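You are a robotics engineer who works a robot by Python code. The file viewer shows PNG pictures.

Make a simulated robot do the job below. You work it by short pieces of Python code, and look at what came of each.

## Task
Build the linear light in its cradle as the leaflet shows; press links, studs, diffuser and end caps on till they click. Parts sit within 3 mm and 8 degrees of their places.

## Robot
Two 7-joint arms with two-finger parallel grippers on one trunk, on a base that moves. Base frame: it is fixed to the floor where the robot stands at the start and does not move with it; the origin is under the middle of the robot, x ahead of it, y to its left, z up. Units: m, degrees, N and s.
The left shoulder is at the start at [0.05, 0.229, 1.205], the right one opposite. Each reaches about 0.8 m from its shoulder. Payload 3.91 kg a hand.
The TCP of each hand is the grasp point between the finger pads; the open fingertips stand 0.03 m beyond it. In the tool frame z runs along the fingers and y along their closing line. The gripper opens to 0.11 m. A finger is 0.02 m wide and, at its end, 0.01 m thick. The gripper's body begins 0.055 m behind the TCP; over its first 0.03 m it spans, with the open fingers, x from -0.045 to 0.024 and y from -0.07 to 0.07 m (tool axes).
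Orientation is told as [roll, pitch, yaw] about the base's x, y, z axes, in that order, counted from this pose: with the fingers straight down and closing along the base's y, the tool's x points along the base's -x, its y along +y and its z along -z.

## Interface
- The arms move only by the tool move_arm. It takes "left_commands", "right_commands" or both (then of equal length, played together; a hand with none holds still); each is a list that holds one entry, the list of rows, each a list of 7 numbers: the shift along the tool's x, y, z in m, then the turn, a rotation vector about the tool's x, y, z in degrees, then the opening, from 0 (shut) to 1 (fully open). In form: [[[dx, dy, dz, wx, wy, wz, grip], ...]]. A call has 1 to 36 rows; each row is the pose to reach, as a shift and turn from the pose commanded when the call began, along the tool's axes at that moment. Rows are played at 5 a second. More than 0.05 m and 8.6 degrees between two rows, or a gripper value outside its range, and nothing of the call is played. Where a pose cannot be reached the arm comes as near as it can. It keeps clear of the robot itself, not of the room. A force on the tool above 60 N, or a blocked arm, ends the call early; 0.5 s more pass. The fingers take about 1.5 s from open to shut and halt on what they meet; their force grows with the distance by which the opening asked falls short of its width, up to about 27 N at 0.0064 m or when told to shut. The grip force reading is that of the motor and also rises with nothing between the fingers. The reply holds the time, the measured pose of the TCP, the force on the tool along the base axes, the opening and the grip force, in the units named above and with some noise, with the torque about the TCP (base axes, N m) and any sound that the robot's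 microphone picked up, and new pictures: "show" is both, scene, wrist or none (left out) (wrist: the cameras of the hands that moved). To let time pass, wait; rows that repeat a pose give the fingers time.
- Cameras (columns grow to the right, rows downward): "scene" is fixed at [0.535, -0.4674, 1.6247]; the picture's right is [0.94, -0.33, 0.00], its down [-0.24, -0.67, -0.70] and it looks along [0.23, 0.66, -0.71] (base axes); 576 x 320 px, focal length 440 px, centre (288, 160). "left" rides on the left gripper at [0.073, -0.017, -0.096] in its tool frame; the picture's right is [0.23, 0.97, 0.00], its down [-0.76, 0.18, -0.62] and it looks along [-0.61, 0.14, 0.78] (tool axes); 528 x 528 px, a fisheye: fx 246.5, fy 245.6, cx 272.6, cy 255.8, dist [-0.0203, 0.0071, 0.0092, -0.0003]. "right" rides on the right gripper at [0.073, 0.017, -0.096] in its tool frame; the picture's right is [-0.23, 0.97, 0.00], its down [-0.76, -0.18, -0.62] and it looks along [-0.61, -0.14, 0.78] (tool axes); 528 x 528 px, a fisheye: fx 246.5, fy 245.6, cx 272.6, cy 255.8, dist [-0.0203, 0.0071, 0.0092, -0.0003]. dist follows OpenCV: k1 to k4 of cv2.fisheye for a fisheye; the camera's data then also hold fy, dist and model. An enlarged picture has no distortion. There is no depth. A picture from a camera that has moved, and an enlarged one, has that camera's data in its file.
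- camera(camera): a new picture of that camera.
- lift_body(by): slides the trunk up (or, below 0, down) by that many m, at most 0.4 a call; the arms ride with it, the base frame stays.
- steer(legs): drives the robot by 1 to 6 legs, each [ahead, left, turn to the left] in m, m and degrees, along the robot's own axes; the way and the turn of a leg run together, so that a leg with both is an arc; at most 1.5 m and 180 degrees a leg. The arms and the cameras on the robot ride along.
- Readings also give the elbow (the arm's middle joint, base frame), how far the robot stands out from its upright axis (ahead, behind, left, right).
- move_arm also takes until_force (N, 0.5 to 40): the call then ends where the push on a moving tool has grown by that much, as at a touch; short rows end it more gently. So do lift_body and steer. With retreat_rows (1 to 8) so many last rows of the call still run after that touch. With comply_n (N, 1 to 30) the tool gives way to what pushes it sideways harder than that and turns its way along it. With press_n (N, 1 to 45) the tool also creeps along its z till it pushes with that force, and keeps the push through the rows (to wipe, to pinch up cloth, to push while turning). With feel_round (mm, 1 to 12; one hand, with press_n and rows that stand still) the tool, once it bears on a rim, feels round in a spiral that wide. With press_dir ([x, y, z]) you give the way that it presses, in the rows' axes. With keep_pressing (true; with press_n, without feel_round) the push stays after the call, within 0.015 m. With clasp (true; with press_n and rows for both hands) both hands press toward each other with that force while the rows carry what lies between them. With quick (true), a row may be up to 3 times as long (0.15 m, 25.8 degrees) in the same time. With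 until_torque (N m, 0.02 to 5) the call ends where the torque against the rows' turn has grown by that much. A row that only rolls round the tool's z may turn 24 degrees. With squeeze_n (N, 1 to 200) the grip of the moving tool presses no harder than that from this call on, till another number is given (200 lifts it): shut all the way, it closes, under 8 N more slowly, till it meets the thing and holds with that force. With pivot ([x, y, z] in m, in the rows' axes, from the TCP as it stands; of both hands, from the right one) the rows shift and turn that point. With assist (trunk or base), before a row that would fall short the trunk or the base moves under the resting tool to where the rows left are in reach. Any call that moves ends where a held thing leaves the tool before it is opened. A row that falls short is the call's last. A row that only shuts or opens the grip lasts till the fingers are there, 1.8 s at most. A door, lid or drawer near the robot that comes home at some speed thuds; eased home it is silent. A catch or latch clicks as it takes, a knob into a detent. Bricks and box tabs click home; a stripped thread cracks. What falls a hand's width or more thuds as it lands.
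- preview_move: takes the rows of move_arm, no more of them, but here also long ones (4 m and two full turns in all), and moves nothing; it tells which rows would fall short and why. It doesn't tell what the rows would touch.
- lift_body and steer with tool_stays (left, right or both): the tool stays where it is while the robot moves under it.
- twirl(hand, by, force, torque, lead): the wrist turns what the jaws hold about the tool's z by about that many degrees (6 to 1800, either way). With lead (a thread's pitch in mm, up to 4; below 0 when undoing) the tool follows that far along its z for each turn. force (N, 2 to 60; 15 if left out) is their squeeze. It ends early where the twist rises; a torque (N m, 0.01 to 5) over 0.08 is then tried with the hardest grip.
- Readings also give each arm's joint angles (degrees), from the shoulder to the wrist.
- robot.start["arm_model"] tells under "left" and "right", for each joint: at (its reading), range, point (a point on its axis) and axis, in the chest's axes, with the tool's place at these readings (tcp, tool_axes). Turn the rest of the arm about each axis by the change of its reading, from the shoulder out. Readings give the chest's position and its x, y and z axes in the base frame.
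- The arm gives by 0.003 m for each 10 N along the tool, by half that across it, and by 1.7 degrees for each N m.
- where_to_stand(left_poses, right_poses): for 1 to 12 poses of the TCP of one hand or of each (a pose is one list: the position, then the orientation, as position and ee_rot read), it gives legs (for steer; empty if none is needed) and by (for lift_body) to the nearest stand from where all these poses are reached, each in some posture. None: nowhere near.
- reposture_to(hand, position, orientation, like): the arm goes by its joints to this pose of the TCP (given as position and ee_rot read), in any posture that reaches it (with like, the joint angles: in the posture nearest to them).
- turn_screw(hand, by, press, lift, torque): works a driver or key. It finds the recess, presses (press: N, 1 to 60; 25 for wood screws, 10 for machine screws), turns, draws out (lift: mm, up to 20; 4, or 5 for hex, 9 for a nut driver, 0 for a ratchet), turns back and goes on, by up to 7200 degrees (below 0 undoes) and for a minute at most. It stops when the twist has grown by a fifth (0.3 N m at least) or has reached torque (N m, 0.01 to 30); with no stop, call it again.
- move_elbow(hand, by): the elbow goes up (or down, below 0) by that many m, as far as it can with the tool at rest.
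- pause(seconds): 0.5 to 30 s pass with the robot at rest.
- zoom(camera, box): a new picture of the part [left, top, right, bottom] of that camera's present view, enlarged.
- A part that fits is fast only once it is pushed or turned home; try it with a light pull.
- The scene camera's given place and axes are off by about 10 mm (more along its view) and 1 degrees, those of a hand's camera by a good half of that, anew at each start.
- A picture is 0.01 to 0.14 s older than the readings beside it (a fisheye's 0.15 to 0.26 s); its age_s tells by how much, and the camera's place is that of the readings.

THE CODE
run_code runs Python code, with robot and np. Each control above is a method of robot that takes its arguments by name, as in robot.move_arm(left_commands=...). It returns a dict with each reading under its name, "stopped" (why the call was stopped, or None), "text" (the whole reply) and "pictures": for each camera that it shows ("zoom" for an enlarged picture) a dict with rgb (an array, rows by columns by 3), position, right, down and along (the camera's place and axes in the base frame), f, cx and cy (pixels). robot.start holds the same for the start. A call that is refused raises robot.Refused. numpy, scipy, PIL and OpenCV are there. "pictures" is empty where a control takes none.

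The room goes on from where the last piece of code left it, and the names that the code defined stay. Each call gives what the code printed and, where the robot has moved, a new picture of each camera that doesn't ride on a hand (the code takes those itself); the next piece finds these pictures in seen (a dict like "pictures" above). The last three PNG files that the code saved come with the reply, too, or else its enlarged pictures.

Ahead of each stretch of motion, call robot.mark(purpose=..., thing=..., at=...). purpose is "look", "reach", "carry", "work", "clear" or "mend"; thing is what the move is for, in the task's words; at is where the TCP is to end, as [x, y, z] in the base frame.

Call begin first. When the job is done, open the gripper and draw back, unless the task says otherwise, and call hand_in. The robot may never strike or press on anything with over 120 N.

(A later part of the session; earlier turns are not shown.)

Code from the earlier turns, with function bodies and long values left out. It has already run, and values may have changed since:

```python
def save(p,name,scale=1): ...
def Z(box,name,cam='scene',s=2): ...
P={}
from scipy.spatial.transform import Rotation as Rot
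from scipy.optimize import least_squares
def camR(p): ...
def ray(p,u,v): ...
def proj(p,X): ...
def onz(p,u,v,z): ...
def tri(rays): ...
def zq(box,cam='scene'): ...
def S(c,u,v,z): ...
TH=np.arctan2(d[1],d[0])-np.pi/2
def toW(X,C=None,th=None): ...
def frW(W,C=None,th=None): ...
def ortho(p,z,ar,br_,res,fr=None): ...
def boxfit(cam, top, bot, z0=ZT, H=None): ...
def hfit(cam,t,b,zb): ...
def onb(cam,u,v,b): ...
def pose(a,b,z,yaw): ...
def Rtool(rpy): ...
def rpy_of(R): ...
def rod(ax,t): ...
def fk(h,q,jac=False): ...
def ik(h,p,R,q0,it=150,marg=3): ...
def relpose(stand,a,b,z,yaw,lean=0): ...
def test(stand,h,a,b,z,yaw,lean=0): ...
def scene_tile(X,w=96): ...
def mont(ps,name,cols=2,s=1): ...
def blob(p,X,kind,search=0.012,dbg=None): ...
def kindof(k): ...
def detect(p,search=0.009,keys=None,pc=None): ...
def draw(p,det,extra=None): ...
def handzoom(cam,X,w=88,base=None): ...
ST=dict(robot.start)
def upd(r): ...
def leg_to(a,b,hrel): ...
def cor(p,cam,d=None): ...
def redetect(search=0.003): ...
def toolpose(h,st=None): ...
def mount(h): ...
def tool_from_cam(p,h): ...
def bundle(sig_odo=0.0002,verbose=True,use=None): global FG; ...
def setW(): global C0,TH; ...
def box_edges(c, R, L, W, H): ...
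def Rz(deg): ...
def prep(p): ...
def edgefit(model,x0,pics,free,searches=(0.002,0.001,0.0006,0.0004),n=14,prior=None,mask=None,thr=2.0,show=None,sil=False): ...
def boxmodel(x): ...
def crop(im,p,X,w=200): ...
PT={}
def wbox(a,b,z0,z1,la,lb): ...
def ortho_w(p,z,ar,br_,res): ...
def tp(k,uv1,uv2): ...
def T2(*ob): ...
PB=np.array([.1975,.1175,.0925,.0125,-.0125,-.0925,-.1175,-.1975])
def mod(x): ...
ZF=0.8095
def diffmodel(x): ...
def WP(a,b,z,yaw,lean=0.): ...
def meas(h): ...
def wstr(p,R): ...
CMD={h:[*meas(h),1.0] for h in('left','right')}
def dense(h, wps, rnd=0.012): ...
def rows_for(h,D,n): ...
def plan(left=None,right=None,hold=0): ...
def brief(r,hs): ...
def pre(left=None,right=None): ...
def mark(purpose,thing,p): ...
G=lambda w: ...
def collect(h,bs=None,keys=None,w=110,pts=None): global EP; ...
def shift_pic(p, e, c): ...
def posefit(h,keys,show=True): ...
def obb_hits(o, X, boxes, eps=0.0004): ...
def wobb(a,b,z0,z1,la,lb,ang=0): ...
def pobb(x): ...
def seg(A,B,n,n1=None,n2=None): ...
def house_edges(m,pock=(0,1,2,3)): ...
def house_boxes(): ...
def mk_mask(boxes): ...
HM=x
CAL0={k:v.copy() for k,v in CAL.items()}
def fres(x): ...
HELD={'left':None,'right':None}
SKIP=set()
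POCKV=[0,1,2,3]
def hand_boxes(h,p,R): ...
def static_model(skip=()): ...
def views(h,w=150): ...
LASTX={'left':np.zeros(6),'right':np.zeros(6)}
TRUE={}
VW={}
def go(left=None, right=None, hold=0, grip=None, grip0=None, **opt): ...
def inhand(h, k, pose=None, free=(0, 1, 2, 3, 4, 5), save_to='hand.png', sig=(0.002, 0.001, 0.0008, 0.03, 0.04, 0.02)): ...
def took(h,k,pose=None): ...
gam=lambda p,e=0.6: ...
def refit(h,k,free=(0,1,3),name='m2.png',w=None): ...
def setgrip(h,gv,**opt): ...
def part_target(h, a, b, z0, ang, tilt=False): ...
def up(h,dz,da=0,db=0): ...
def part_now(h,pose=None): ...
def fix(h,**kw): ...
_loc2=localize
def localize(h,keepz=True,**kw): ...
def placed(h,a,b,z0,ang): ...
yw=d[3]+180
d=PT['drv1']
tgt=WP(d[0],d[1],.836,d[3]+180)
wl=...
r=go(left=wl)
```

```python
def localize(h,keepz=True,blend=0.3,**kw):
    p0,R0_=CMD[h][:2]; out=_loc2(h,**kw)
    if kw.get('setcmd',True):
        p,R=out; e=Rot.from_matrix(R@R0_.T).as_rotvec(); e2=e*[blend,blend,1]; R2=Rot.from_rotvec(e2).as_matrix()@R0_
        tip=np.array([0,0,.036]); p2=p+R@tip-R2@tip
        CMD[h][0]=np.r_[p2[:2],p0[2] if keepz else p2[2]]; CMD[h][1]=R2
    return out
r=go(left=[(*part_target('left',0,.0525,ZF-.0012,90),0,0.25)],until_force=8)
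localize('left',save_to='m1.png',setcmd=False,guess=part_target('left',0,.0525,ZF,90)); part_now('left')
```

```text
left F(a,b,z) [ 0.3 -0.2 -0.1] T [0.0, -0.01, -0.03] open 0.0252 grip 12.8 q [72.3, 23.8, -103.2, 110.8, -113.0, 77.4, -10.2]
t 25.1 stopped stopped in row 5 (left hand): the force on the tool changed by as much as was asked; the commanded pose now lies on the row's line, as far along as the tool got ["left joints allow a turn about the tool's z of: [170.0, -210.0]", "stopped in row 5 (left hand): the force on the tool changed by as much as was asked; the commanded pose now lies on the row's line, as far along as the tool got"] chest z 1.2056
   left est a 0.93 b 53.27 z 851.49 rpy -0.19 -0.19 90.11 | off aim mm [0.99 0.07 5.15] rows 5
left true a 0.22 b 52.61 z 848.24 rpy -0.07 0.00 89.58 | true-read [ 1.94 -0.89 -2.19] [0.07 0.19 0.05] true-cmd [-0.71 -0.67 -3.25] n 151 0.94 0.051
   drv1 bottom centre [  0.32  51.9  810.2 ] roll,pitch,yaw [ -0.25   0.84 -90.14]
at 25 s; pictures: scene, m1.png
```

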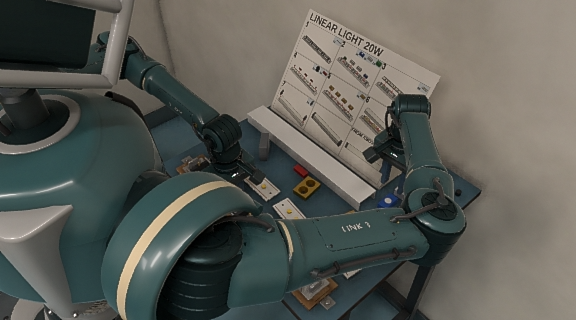

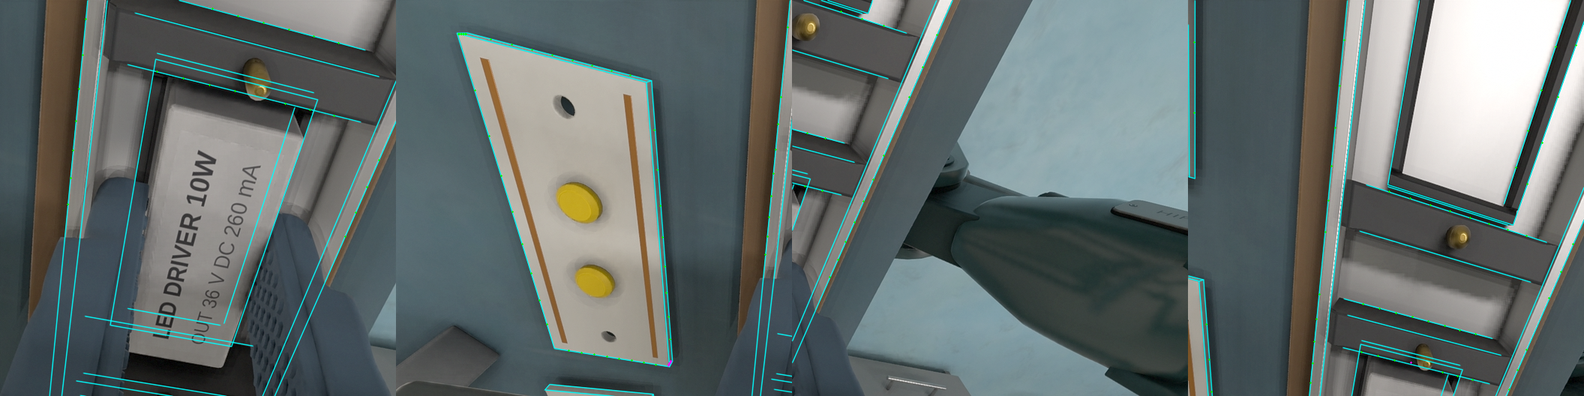

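```python
def adopt(h,yaw=None):
    p,R=TRUE[h]; e=rpy_of(R); CMD[h][0]=p.copy(); CMD[h][1]=R.copy()
adopt('left'); mark('clear','LED driver',up('left',.035)[0])
r=setgrip('left',G(.0298))
placed('left',0,.0525,ZF,90); SKIP.add('drv1'); POCKV.remove(1)
localize('right',skip=['blue'],save_to=None,keepz=False); refit('right','blue',name=None)
b1=PT['board1']; bl=PT['blue']
wl=[(*up('left',.035),G(.0298),0.5),(*WP(.015,.075,.895,90),G(.034)),(*WP(b1[0],b1[1],.888,b1[3]),G(.056)),(*WP(b1[0],b1[1],.866,b1[3]),G(.056),0.5)]
wr=[(*WP(bl[0],bl[1],.88,bl[3]),G(.034),0.4),(*WP(bl[0],bl[1],.836,bl[3]),G(.034),0.3)]
mark('reach','blue sensor (right), LED board (left)',wr[-1][0])
r=go(left=wl,right=wr)
localize('right',skip=['blue'],save_to='m1.png',setcmd=False); refit('right','blue',name=None)
localize('left',save_to='m2.png')
```

```text
left F(a,b,z) [-0.3 -0.5  0.3] T [0.03, 0.01, 0.01] open 0.0281 grip 0.1 q [72.3, 23.8, -103.2, 110.8, -113.1, 77.5, -10.2]
t 25.8 stopped None ["left joints allow a turn about the tool's z of: [170.0, -210.0]"] chest z 1.2056
right true a 278.74 b -180.70 z 897.86 rpy -0.23 -0.22 3.66 | true-read [ 2.8  -1.47 -2.42] [-0.03 -0.05 -0.11] true-cmd [-0.08  0.16  0.23] n 269 0.95 0.091
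blue [ 276.98 -180.03  797.66    2.49] change [ 0.   -0.04  0.   -0.97] 70 1.0 0.066
left F(a,b,z) [ 0.1 -0.3 -1.2] T [-0.31, -0.11, -0.01] open 0.0342 grip 0.0 q [75.9, 38.2, -98.0, 96.0, -102.6, 74.3, -36.7]
right F(a,b,z) [-0.1  0.4  0.7] T [0.0, 0.03, -0.04] open 0.0336 grip 0.0 q [66.9, 31.1, -82.1, 62.0, -105.8, 77.2, -139.7]
t 28.1 stopped None ["left joints allow a turn about the tool's z of: [130.0, -210.0]", "right joints allow a turn about the tool's z of: [320.0, -30.0]"] chest z 1.2056
   left est a 93.06 b 190.38 z 863.85 rpy 0.39 0.65 94.29 | off aim mm [-0.07 -0.84 -2.15] rows 9
   right est a 277.26 b -180.09 z 836.02 rpy -0.14 -0.05 2.22 | off aim mm [ 0.28 -0.06  0.02] rows 9
right true a 276.64 b -180.03 z 836.25 rpy -0.10 -0.31 2.34 | true-read [ 2.13 -1.26 -2.19] [ 0.02 -0.3   0.02] true-cmd [-0.34 -0.    0.25] n 195 0.93 0.075
blue [ 276.89 -180.08  797.66    2.65] change [-0.08 -0.05  0.    0.16] 70 1.0 0.051
left true a 92.36 b 190.34 z 865.97 rpy 0.10 -0.13 94.80 | true-read [ 1.7  -2.51 -0.27] [0.29 0.   0.53] true-cmd [-0.78 -0.88 -0.03] n 94 0.93 0.085
at 35 s; pictures: scene, m1.png, m2.png
```

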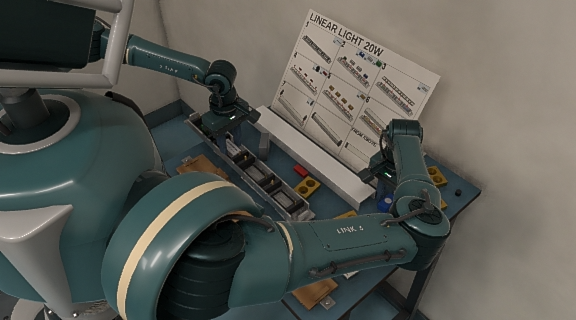

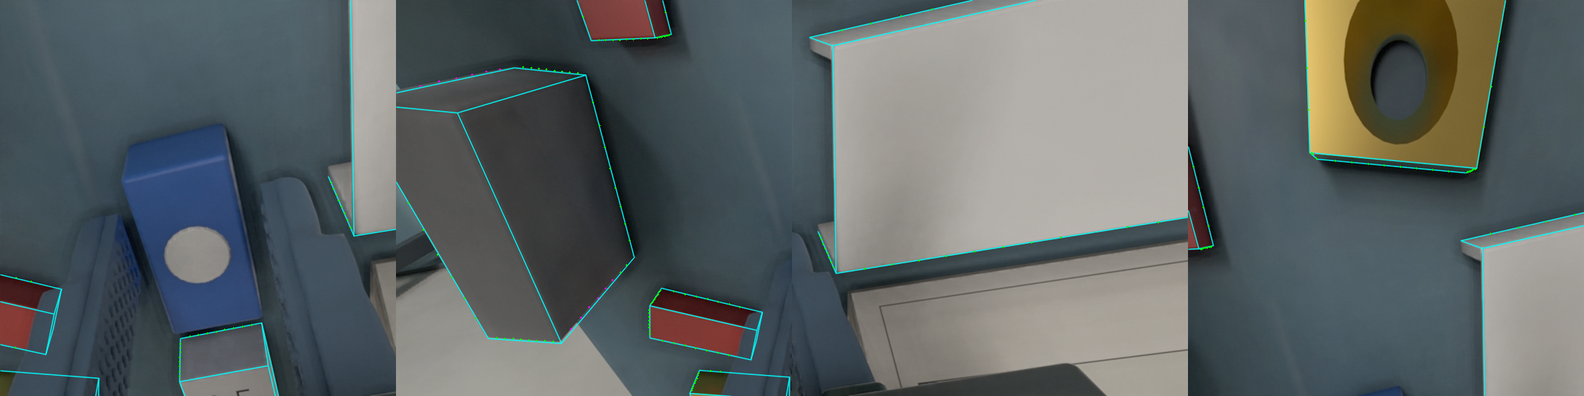

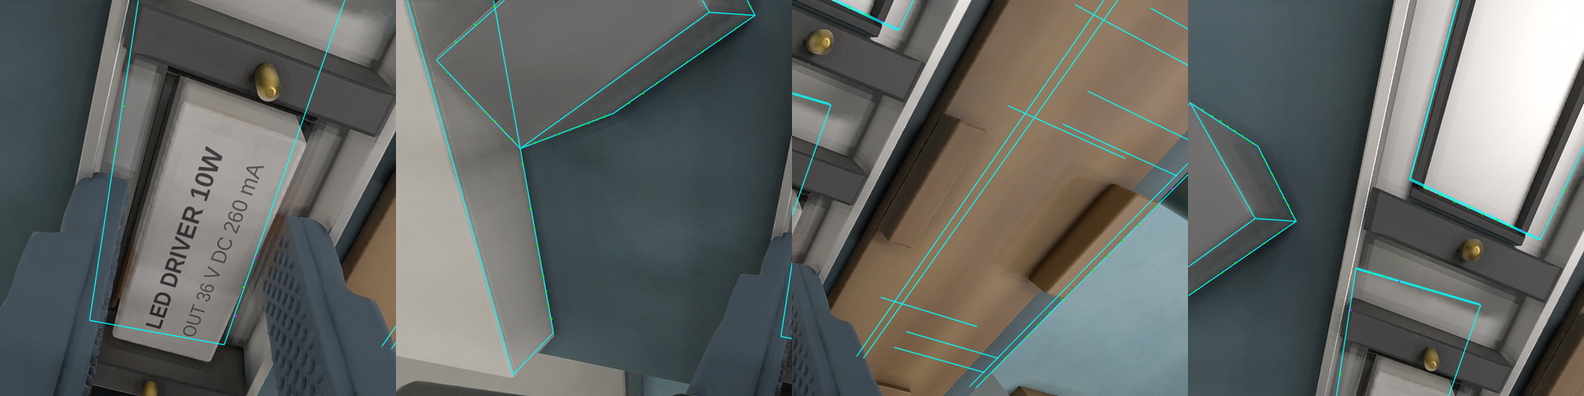

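```python
a=zq([150,90,370,240]); b=zq([185,95,281,148]); c=zq([245,165,361,229])
mont([gam(a,.7)],'m1.png',1,2.4); mont([gam(b,.7),gam(c,.7)],'m2.png',1,1.8)
meas('left'); mont([gam(P['left'],.75)],'m3.png',1,2)
```

```text
at 39 s; pictures: m1.png, m2.png, m3.png
```

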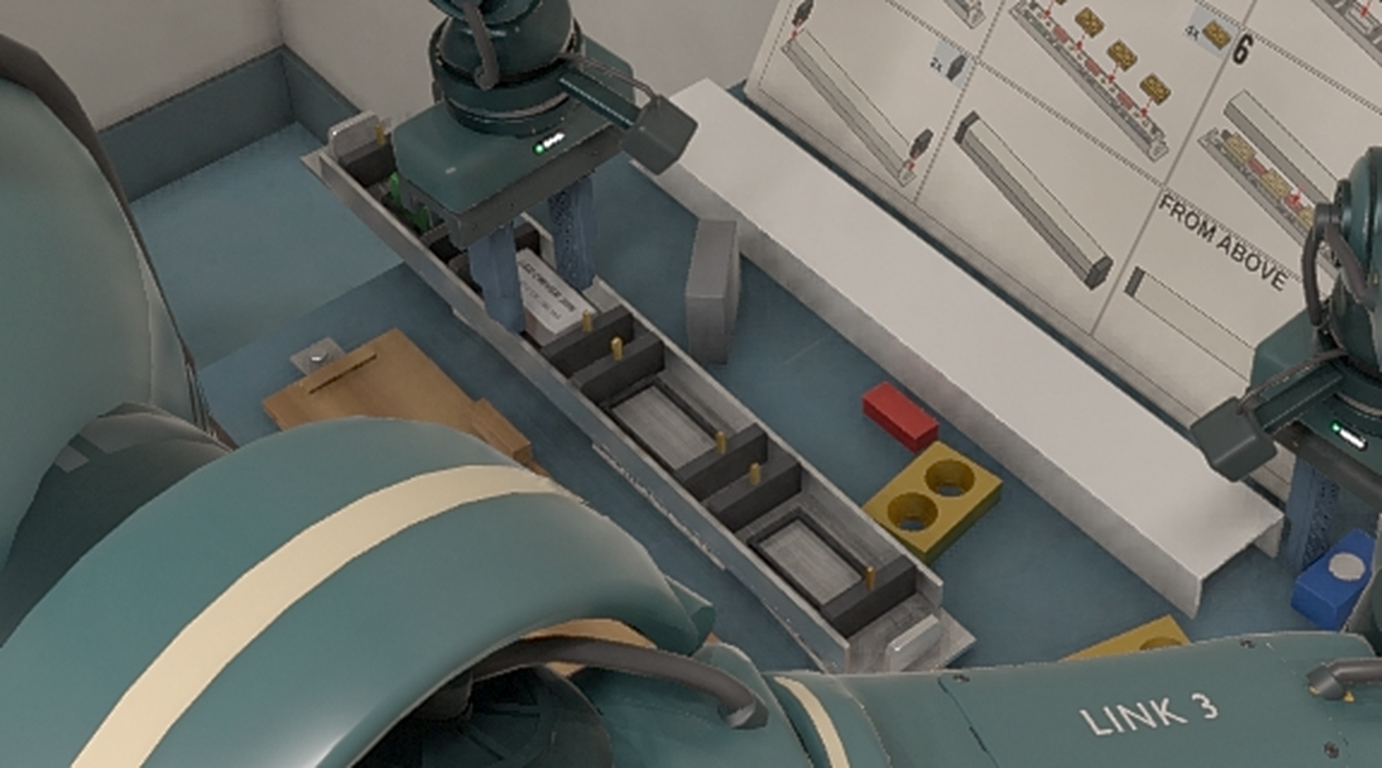

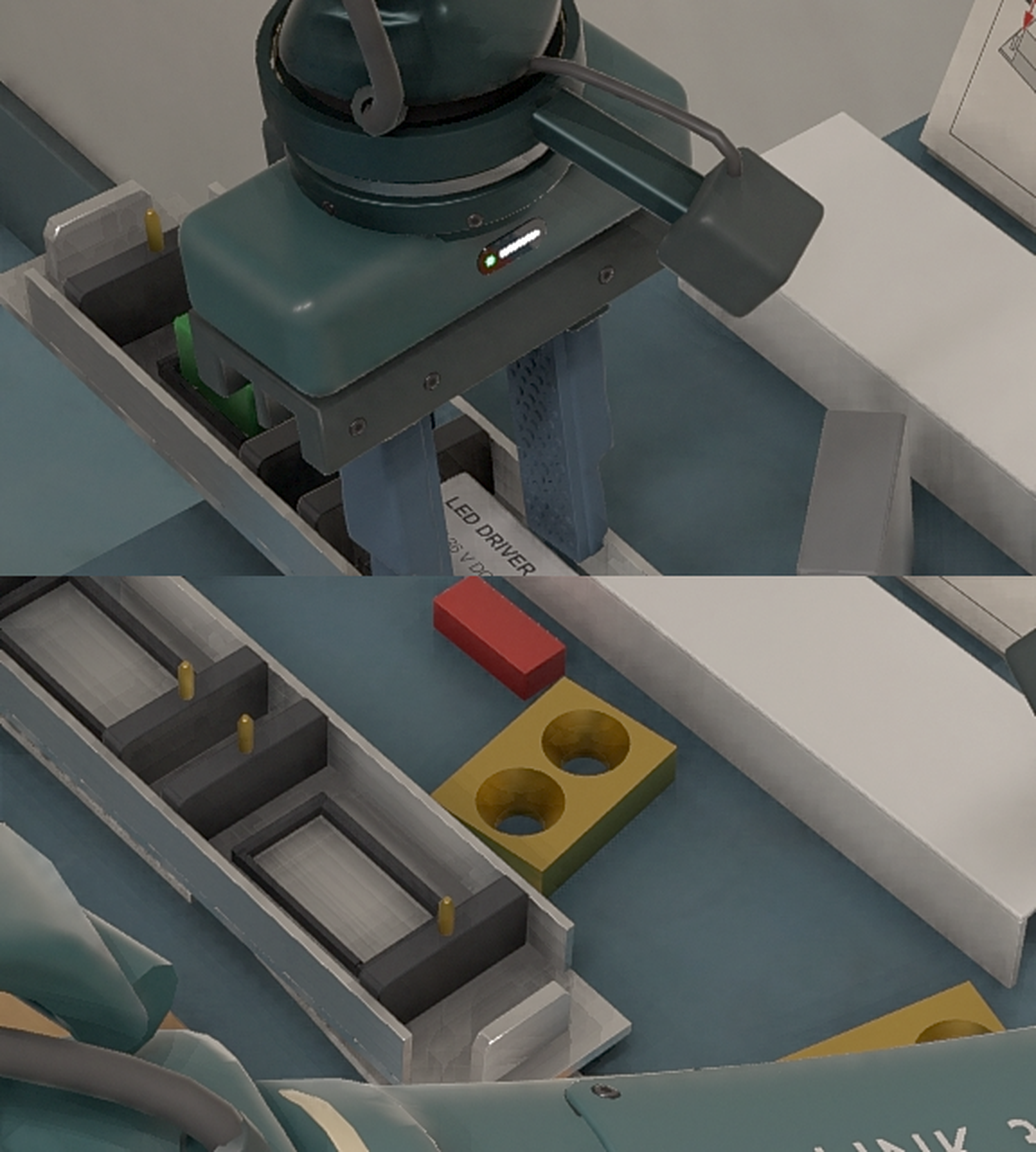

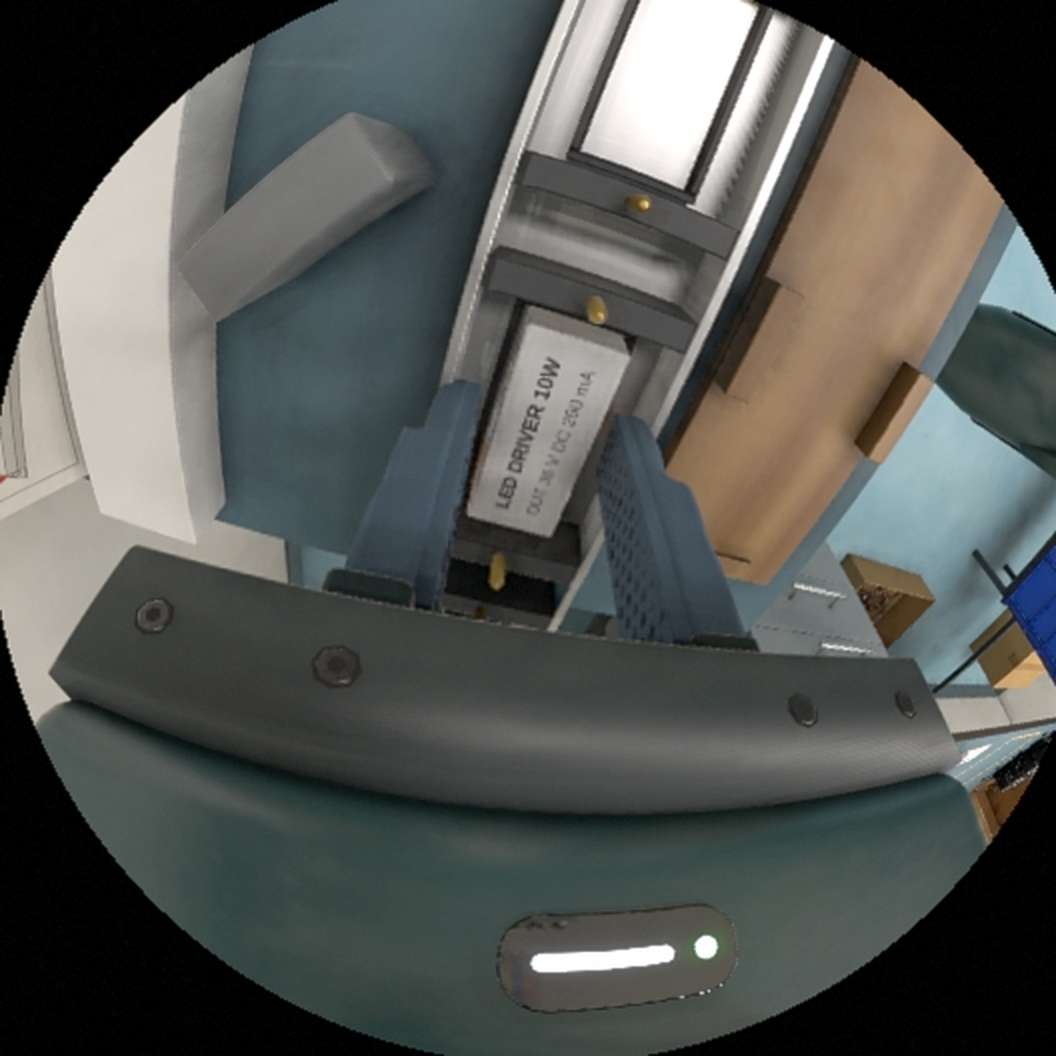

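```python
SA,SB,SCc=[cor(x,'scene',CAL0['scene']) for x in(a,b,c)]
def Tw(x):
    # housing moved from its home by x: shift in work axes, rotation vector about its floor centre
    Wm=Rz(np.degrees(TH)); c0=frW([0,0,ZF]); Rr=Rot.from_rotvec(Wm@x[3:]).as_matrix(); return lambda X:c0+Wm@x[:3]+(X-c0)@Rr.T,Rr
pinobs=[(SB,152/1.8,212/1.8,0),(SCc,186/1.8,(664-576)/1.8,5),(SCc,245/1.8,(718-576)/1.8,6),(SCc,447/1.8,(900-576)/1.8,7),(SA,587/2.4,313/2.4,3),(SA,617/2.4,340/2.4,4)]
p,R=tool_from_cam(P['left'],'left'); Lc=shift_pic(cor(P['left'],'left'),LASTX['left'],p)
pinobs+=[(Lc,645/2,205/2,4),(Lc,598/2,317/2,3),(Lc,497/2,587/2,2)]
def rs(x):
    f,_=Tw(x); return np.r_[np.concatenate([proj(pc,f(frW([0,PB[i],.8425])))[0]-[u,v] for pc,u,v,i in pinobs]),x[4]*100]
s=least_squares(rs,[.093,.138,.01,0,0,.08]); print(s.x[:3]*1e3,np.degrees(s.x[3:]),abs(s.fun).max())
def housefit(pics,x0,mask=None,pock=(2,3),srch=(0.003,0.002,0.001,0.0006,0.0004),free=range(6),E0=None):
    E0=E0 or house_edges(HM,pock); A0=np.array([e[0] for e in E0]); B0=np.array([e[1] for e in E0]); HB=house_boxes()+[pobb(PT[k]) for k in SKIP]; cur={}
    def mod(x):
        f,Rr=Tw(x); cur['x']=x; return [(a_,b_,Rr@e[2],Rr@e[3]) for a_,b_,e in zip(f(A0),f(B0),E0)]
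    def mk(pc,X):
        x=cur['x']; f,Rr=Tw(x); c0=frW([0,0,ZF]); inv=lambda Y:c0+(Y-f(c0))@Rr
        return not obb_hits(inv(pc['position']),inv(X),HB)[0] and (mask is None or mask(pc,X))
    x,inf=edgefit(mod,x0,pics,free,searches=srch,n=8,mask=mk,sil=True,thr=3); print('housing',(x[:3]*1e3).round(2),np.degrees(x[3:]).round(2),inf['n'],round(inf['inl'],2),round(inf['med'],3)); return x,inf
ST['left_opening']=.0342; mh=mk_mask(hand_boxes('left',*TRUE['left']))
x1,inf1=housefit(VW['left'],s.x,mh); x2,inf2=housefit([SB,SCc,Lc],s.x,mh)
f,_=Tw(x2); print('ends bottom',toW(f(frW([0,.238,ZF-.003]))),toW(f(frW([0,-.238,ZF-.003]))),'wall top at fingers',toW(f(frW([0,.0525,.8267]))),'tips z',TRUE['left'][0][2]-.03)
mont(inf1['ims'],'m1.png',4,.75); mont(inf2['ims'][:2],'m2.png',2,1.3)
```

```text
[ 93.1347 139.5418  12.5008] [0.8768 0.     0.1179] 1.1124108521947278
housing [ 93.31 139.08  14.53] [1.96 3.29 0.33] 82 0.98 0.055
housing [ 92.32 140.27  11.54] [1.11 2.03 0.28] 242 0.89 0.077
ends bottom [0.0911 0.3783 0.8227] [ 0.0933 -0.0976  0.8134] wall top at fingers [0.0927 0.1924 0.8392] tips z 0.8359657823259979
at 39 s; pictures: m1.png, m2.png
```

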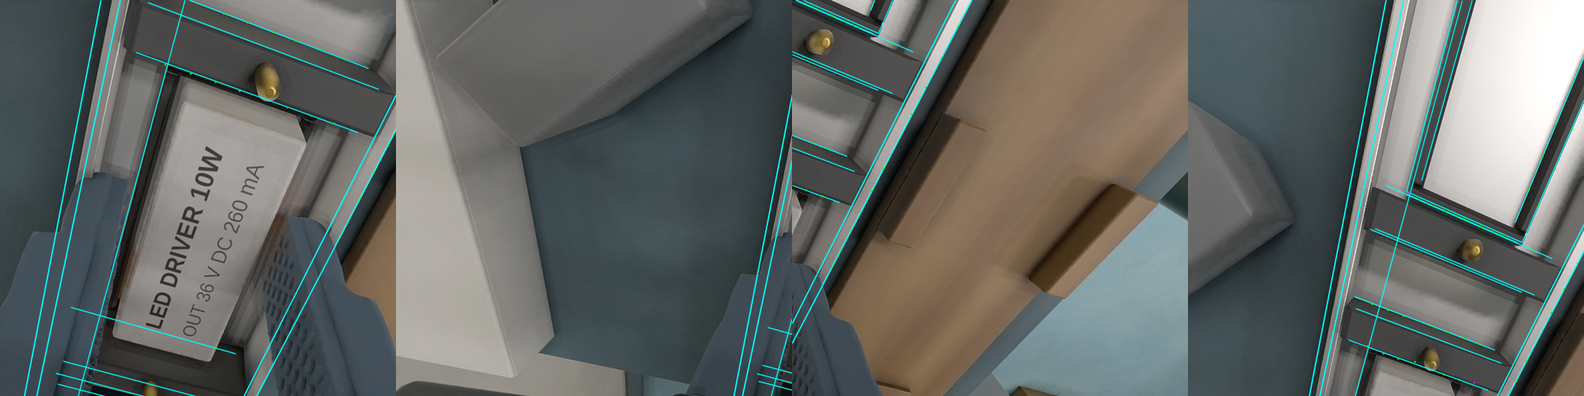

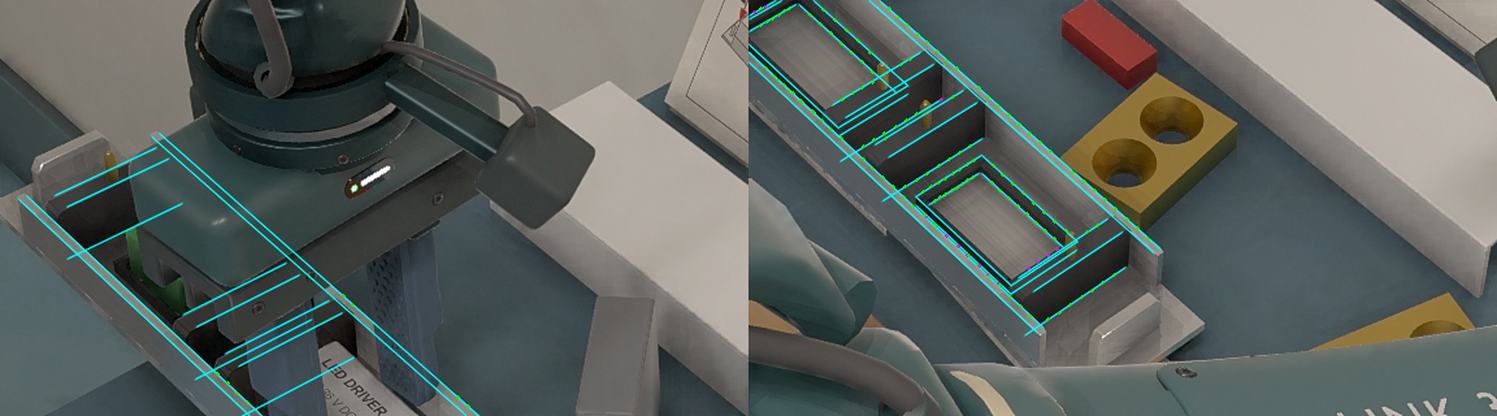

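```python
mark('mend','housing',up('left',-.006)[0])
r=go(left=[(*up('left',-.006),G(.056),0.08)],hold=1)
SKIPH=True
_sm=static_model
HX=x2.copy()
def static_model(skip=()):
    # the housing and what is in it are left out while it is away from its cradle
    held={v[0] for v in HELD.values() if v}; E=[]; f,Rr=Tw(HX)
    B=[(f(frW([0,0,.822])),Rr@Rz(np.degrees(TH)),np.array([.034,.243,.022]))]
    for k,x in PT.items():
        if k in held or k in('green','drv1'): continue
        B.append(pobb(x))
        if k not in SKIP and k not in skip and k[:5]!='board': E+=diffmodel(x) if k=='diff' else boxmodel(x)
    return E,B
localize('left',save_to='m1.png',setcmd=False,rmax=.25)
b=cor(zq([185,95,281,148]),'scene',CAL0['scene']); c=cor(zq([245,165,361,229]),'scene',CAL0['scene'])
mh=mk_mask(hand_boxes('left',*TRUE['left'])); x0=HX.copy(); x0[2]=.007; x0[3]=0; x0[4]=0
HX,inf=housefit(VW['left']+[b,c],x0,mh,srch=(.004,.003,.002,.001,.0006,.0004)); mont(inf['ims'][:4],'m2.png',4,.75); mont(inf['ims'][4:],'m3.png',2,1.3)
```

```text
left F(a,b,z) [-0.6  0.5  3. ] T [-0.31, -0.12, -0.01] open 0.0342 grip 0.0 q [75.5, 37.9, -98.2, 95.5, -103.1, 73.9, -36.7]
t 40.7 stopped None ["left joints allow a turn about the tool's z of: [130.0, -210.0]"] chest z 1.2057
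   left est a 93.59 b 189.86 z 861.19 rpy 0.11 0.25 94.72 | off aim mm [ 1.28 -0.54  1.19] rows 5
left true a 93.16 b 191.31 z 860.88 rpy 0.09 0.68 94.33 | true-read [ 2.16  0.13 -2.25] [-0.23  0.06  0.1 ] true-cmd [0.85 0.92 0.88] n 62 1.0 0.05
housing [ 92.55 138.94   8.51] [0.02 2.08 0.11] 241 0.93 0.072
at 45 s; pictures: scene, m1.png, m2.png, m3.png
```

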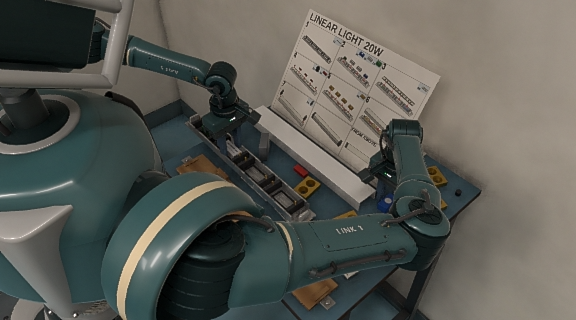

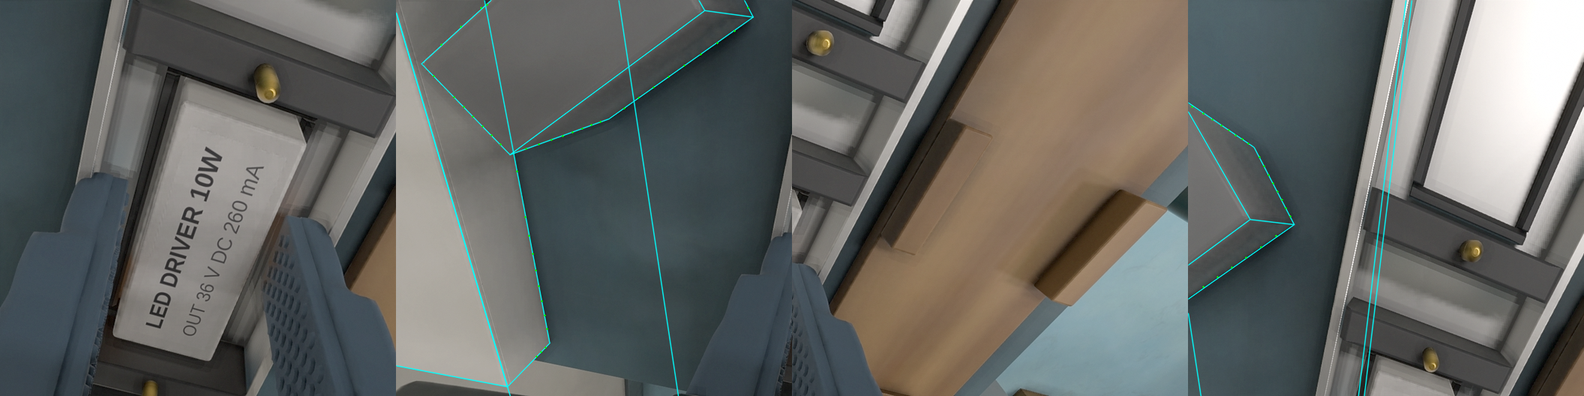

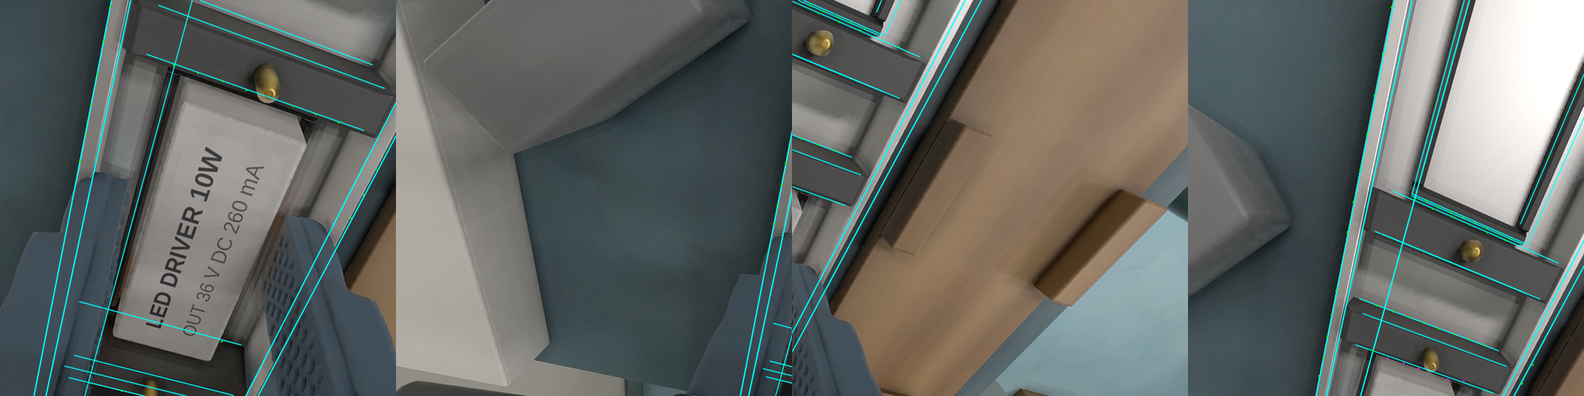

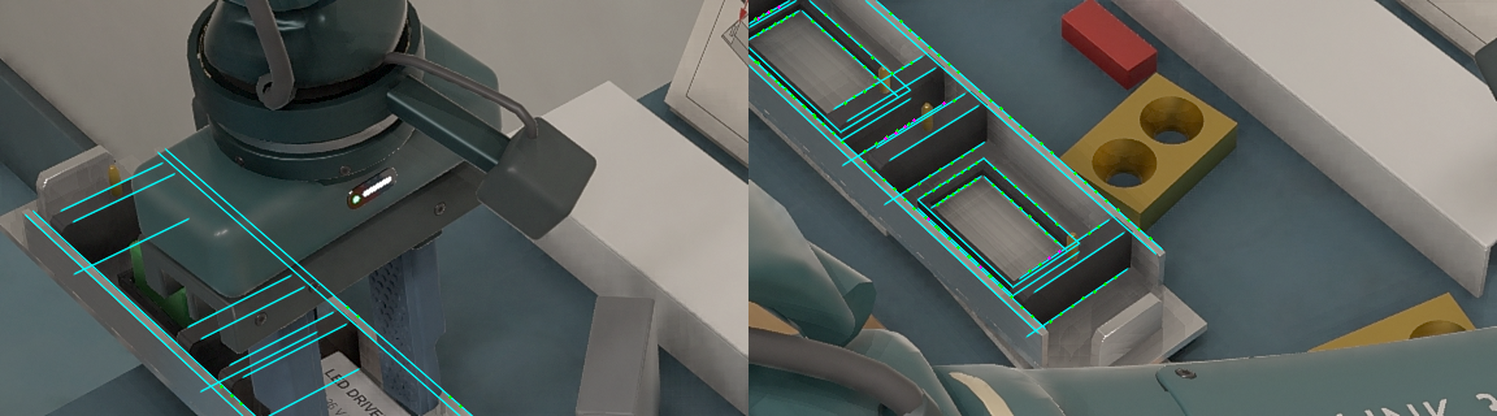

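```python
r=setgrip('left',G(.0302))
assert abs(r['left_opening']-.030)<.001 and abs(r['left_torque'][0])<.1
CMD['left'][0]=CMD['left'][0]+Rz(np.degrees(TH))@np.array([.0005,.0005,0])
r=go(left=[(*up('left',.02),G(.0302),0.25)])
assert abs(r['left_wrist_force'][2])<1.6 and abs(r['left_torque'][0])<.08
localize('left',save_to='m1.png',rmax=.25)
b=cor(zq([185,95,281,148]),'scene',CAL0['scene']); c=cor(zq([245,165,361,229]),'scene',CAL0['scene'])
mh=mk_mask(hand_boxes('left',*TRUE['left']))
HX,inf=housefit(VW['left']+[b,c],HX,mh,srch=(.004,.003,.002,.001,.0006,.0004)); mont(inf['ims'][:4],'m2.png',4,.75); mont(inf['ims'][4:],'m3.png',2,1.3)
```

```text
left F(a,b,z) [ 0.1 -0.4 -0.3] T [0.01, 0.01, -0.01] open 0.0287 grip 0.0 q [75.5, 37.6, -98.5, 95.6, -103.5, 74.1, -36.2]
t 47.3 stopped None ["left joints allow a turn about the tool's z of: [130.0, -210.0]"] chest z 1.2056
Traceback (most recent call last):
  File "code45", line 3, in <module>
    assert abs(r['left_opening']-.030)<.001 and abs(r['left_torque'][0])<.1
           ^^^^^^^^^^^^^^^^^^^^^^^^^^^^^^^^^^^^^^^^^^^^^^^^^^^^^^^^^^^^^^^^
AssertionError
at 47 s; pictures: scene
```

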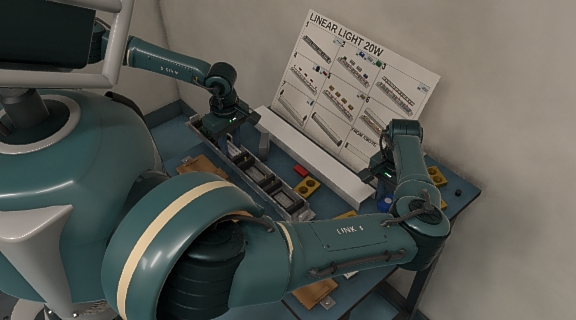

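```python
localize('left',save_to=None,setcmd=False,rmax=.25)
p,R=tool_from_cam(P['left'],'left'); z=handzoom('left',p+R@np.array([0,0,.03]),130,cor(P['left'],'left'))
b=cor(zq([185,95,281,148]),'scene',CAL0['scene']); c=cor(zq([245,165,361,229]),'scene',CAL0['scene']); d_=zq([195,115,291,168])
HX,inf=housefit(VW['left']+[b,c],HX,mk_mask(hand_boxes('left',*TRUE['left'])),srch=(.004,.003,.002,.001,.0006,.0004))
mont([gam(z)],'m1.png',1,1.7); mont([gam(d_),inf['ims'][5]],'m2.png',1,1.7)
```

```text
left true a 92.66 b 191.15 z 859.93 rpy 0.07 0.33 94.32 | true-read [ 2.53 -0.77 -2.64] [-0.29 -0.02  0.07] true-cmd [ 0.35  0.76 -0.07] n 61 1.0 0.06
housing [ 92.37 139.51   8.29] [0.19 0.21 0.34] 250 0.96 0.074
at 47 s; pictures: m1.png, m2.png
```

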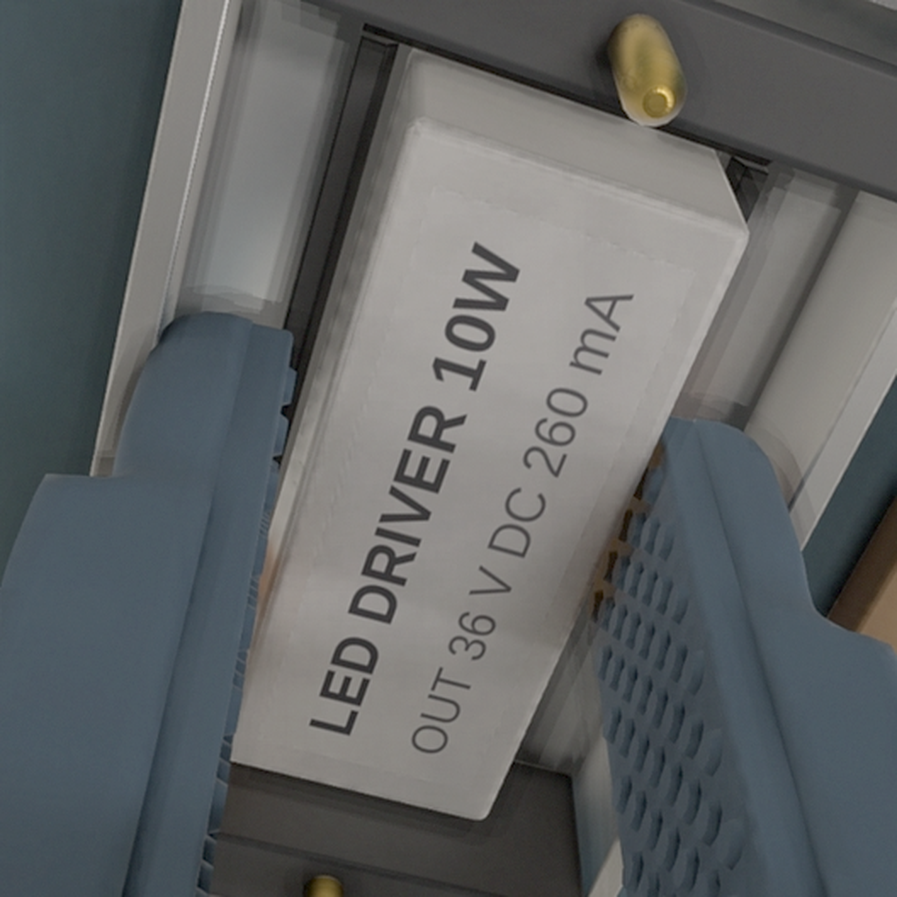

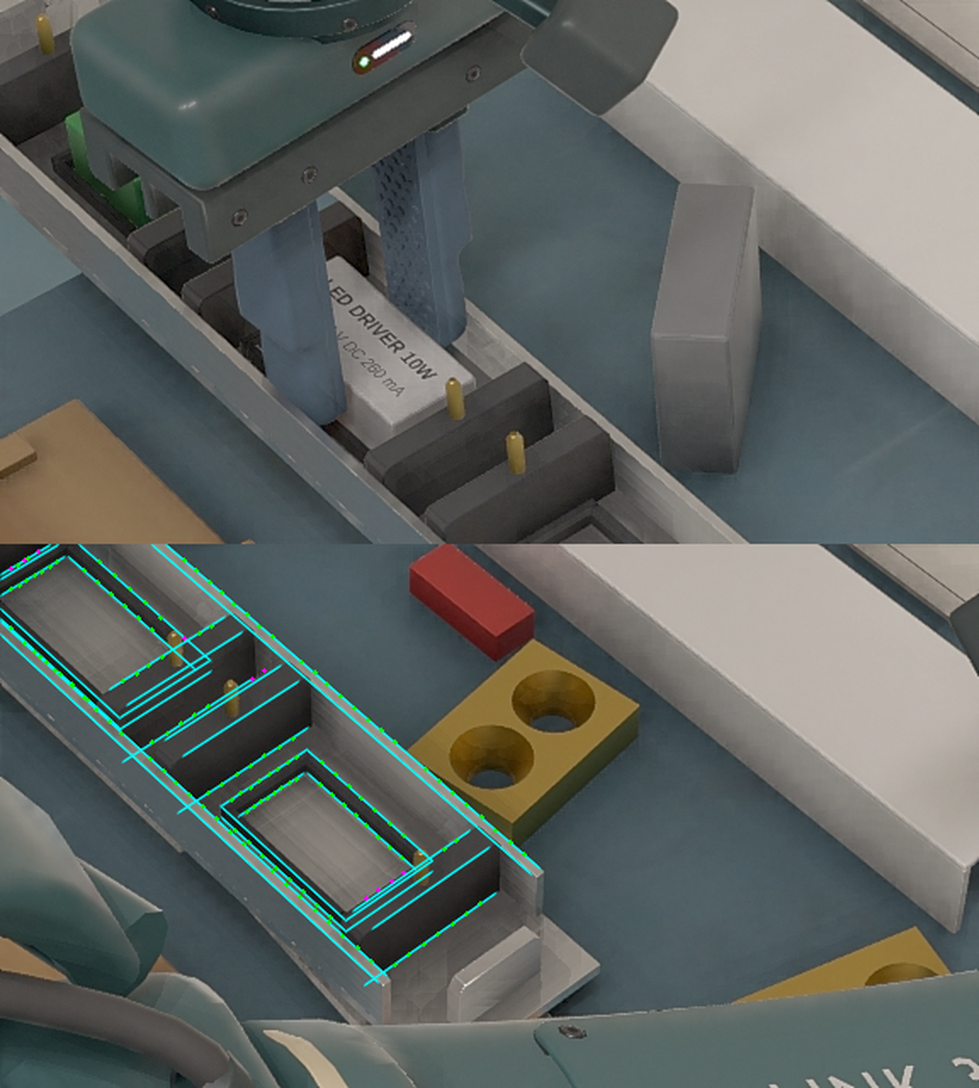

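```python
CMD['left'][0]=TRUE['left'][0].copy()
r=go(left=[(*up('left',.02),G(.0302),0.25)])
assert abs(r['left_wrist_force'][2])<1.6 and abs(r['left_torque'][0])<.08
hy=90+np.degrees(HX[5]); GB=.162
wl=[(*WP(HX[0]-(GB-HX[1])*HX[5],GB,.880,hy),G(.069),0.4)]
r=go(left=wl)
localize('left',save_to='m1.png',rmax=.25)
b=cor(zq([185,95,281,148]),'scene',CAL0['scene']); c=cor(zq([245,165,361,229]),'scene',CAL0['scene'])
HX,inf=housefit(VW['left']+[b,c],HX,mk_mask(hand_boxes('left',*TRUE['left'])),srch=(.003,.002,.001,.0006,.0004)); mont(inf['ims'][:4],'m2.png',4,.75)
mont([gam(P['left'],.75)],'m3.png',1,2)
```

```text
left F(a,b,z) [-0.5  0.1  0.2] T [0.01, -0.01, 0.02] open 0.0279 grip 0.1 q [77.2, 38.7, -97.4, 97.5, -102.3, 75.8, -36.0]
t 48.3 stopped None ["left joints allow a turn about the tool's z of: [130.0, -210.0]"] chest z 1.2056
   left est a 94.09 b 191.16 z 878.26 rpy -0.26 0.63 94.28 | off aim mm [ 1.43  0.01 -1.67] rows 4
left F(a,b,z) [-0.1  0.3  0. ] T [-0.04, -0.02, 0.0] open 0.0688 grip 0.0 q [77.2, 34.9, -97.6, 97.6, -102.8, 76.7, -36.3]
t 49.6 stopped None ["left joints allow a turn about the tool's z of: [130.0, -210.0]"] chest z 1.2056
   left est a 92.84 b 162.75 z 877.86 rpy -0.26 0.40 90.10 | off aim mm [ 0.61  0.75 -2.14] rows 5
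left true a 91.27 b 163.12 z 881.04 rpy -0.43 0.18 90.32 | true-read [ 0.96 -0.39  0.55] [-0.07 -0.19  0.3 ] true-cmd [-0.96  1.12  1.04] n 52 0.96 0.027
housing [ 92.52 140.43   9.4 ] [0.22 0.34 0.55] 376 0.94 0.107
at 50 s; pictures: scene, m1.png, m2.png, m3.png
```

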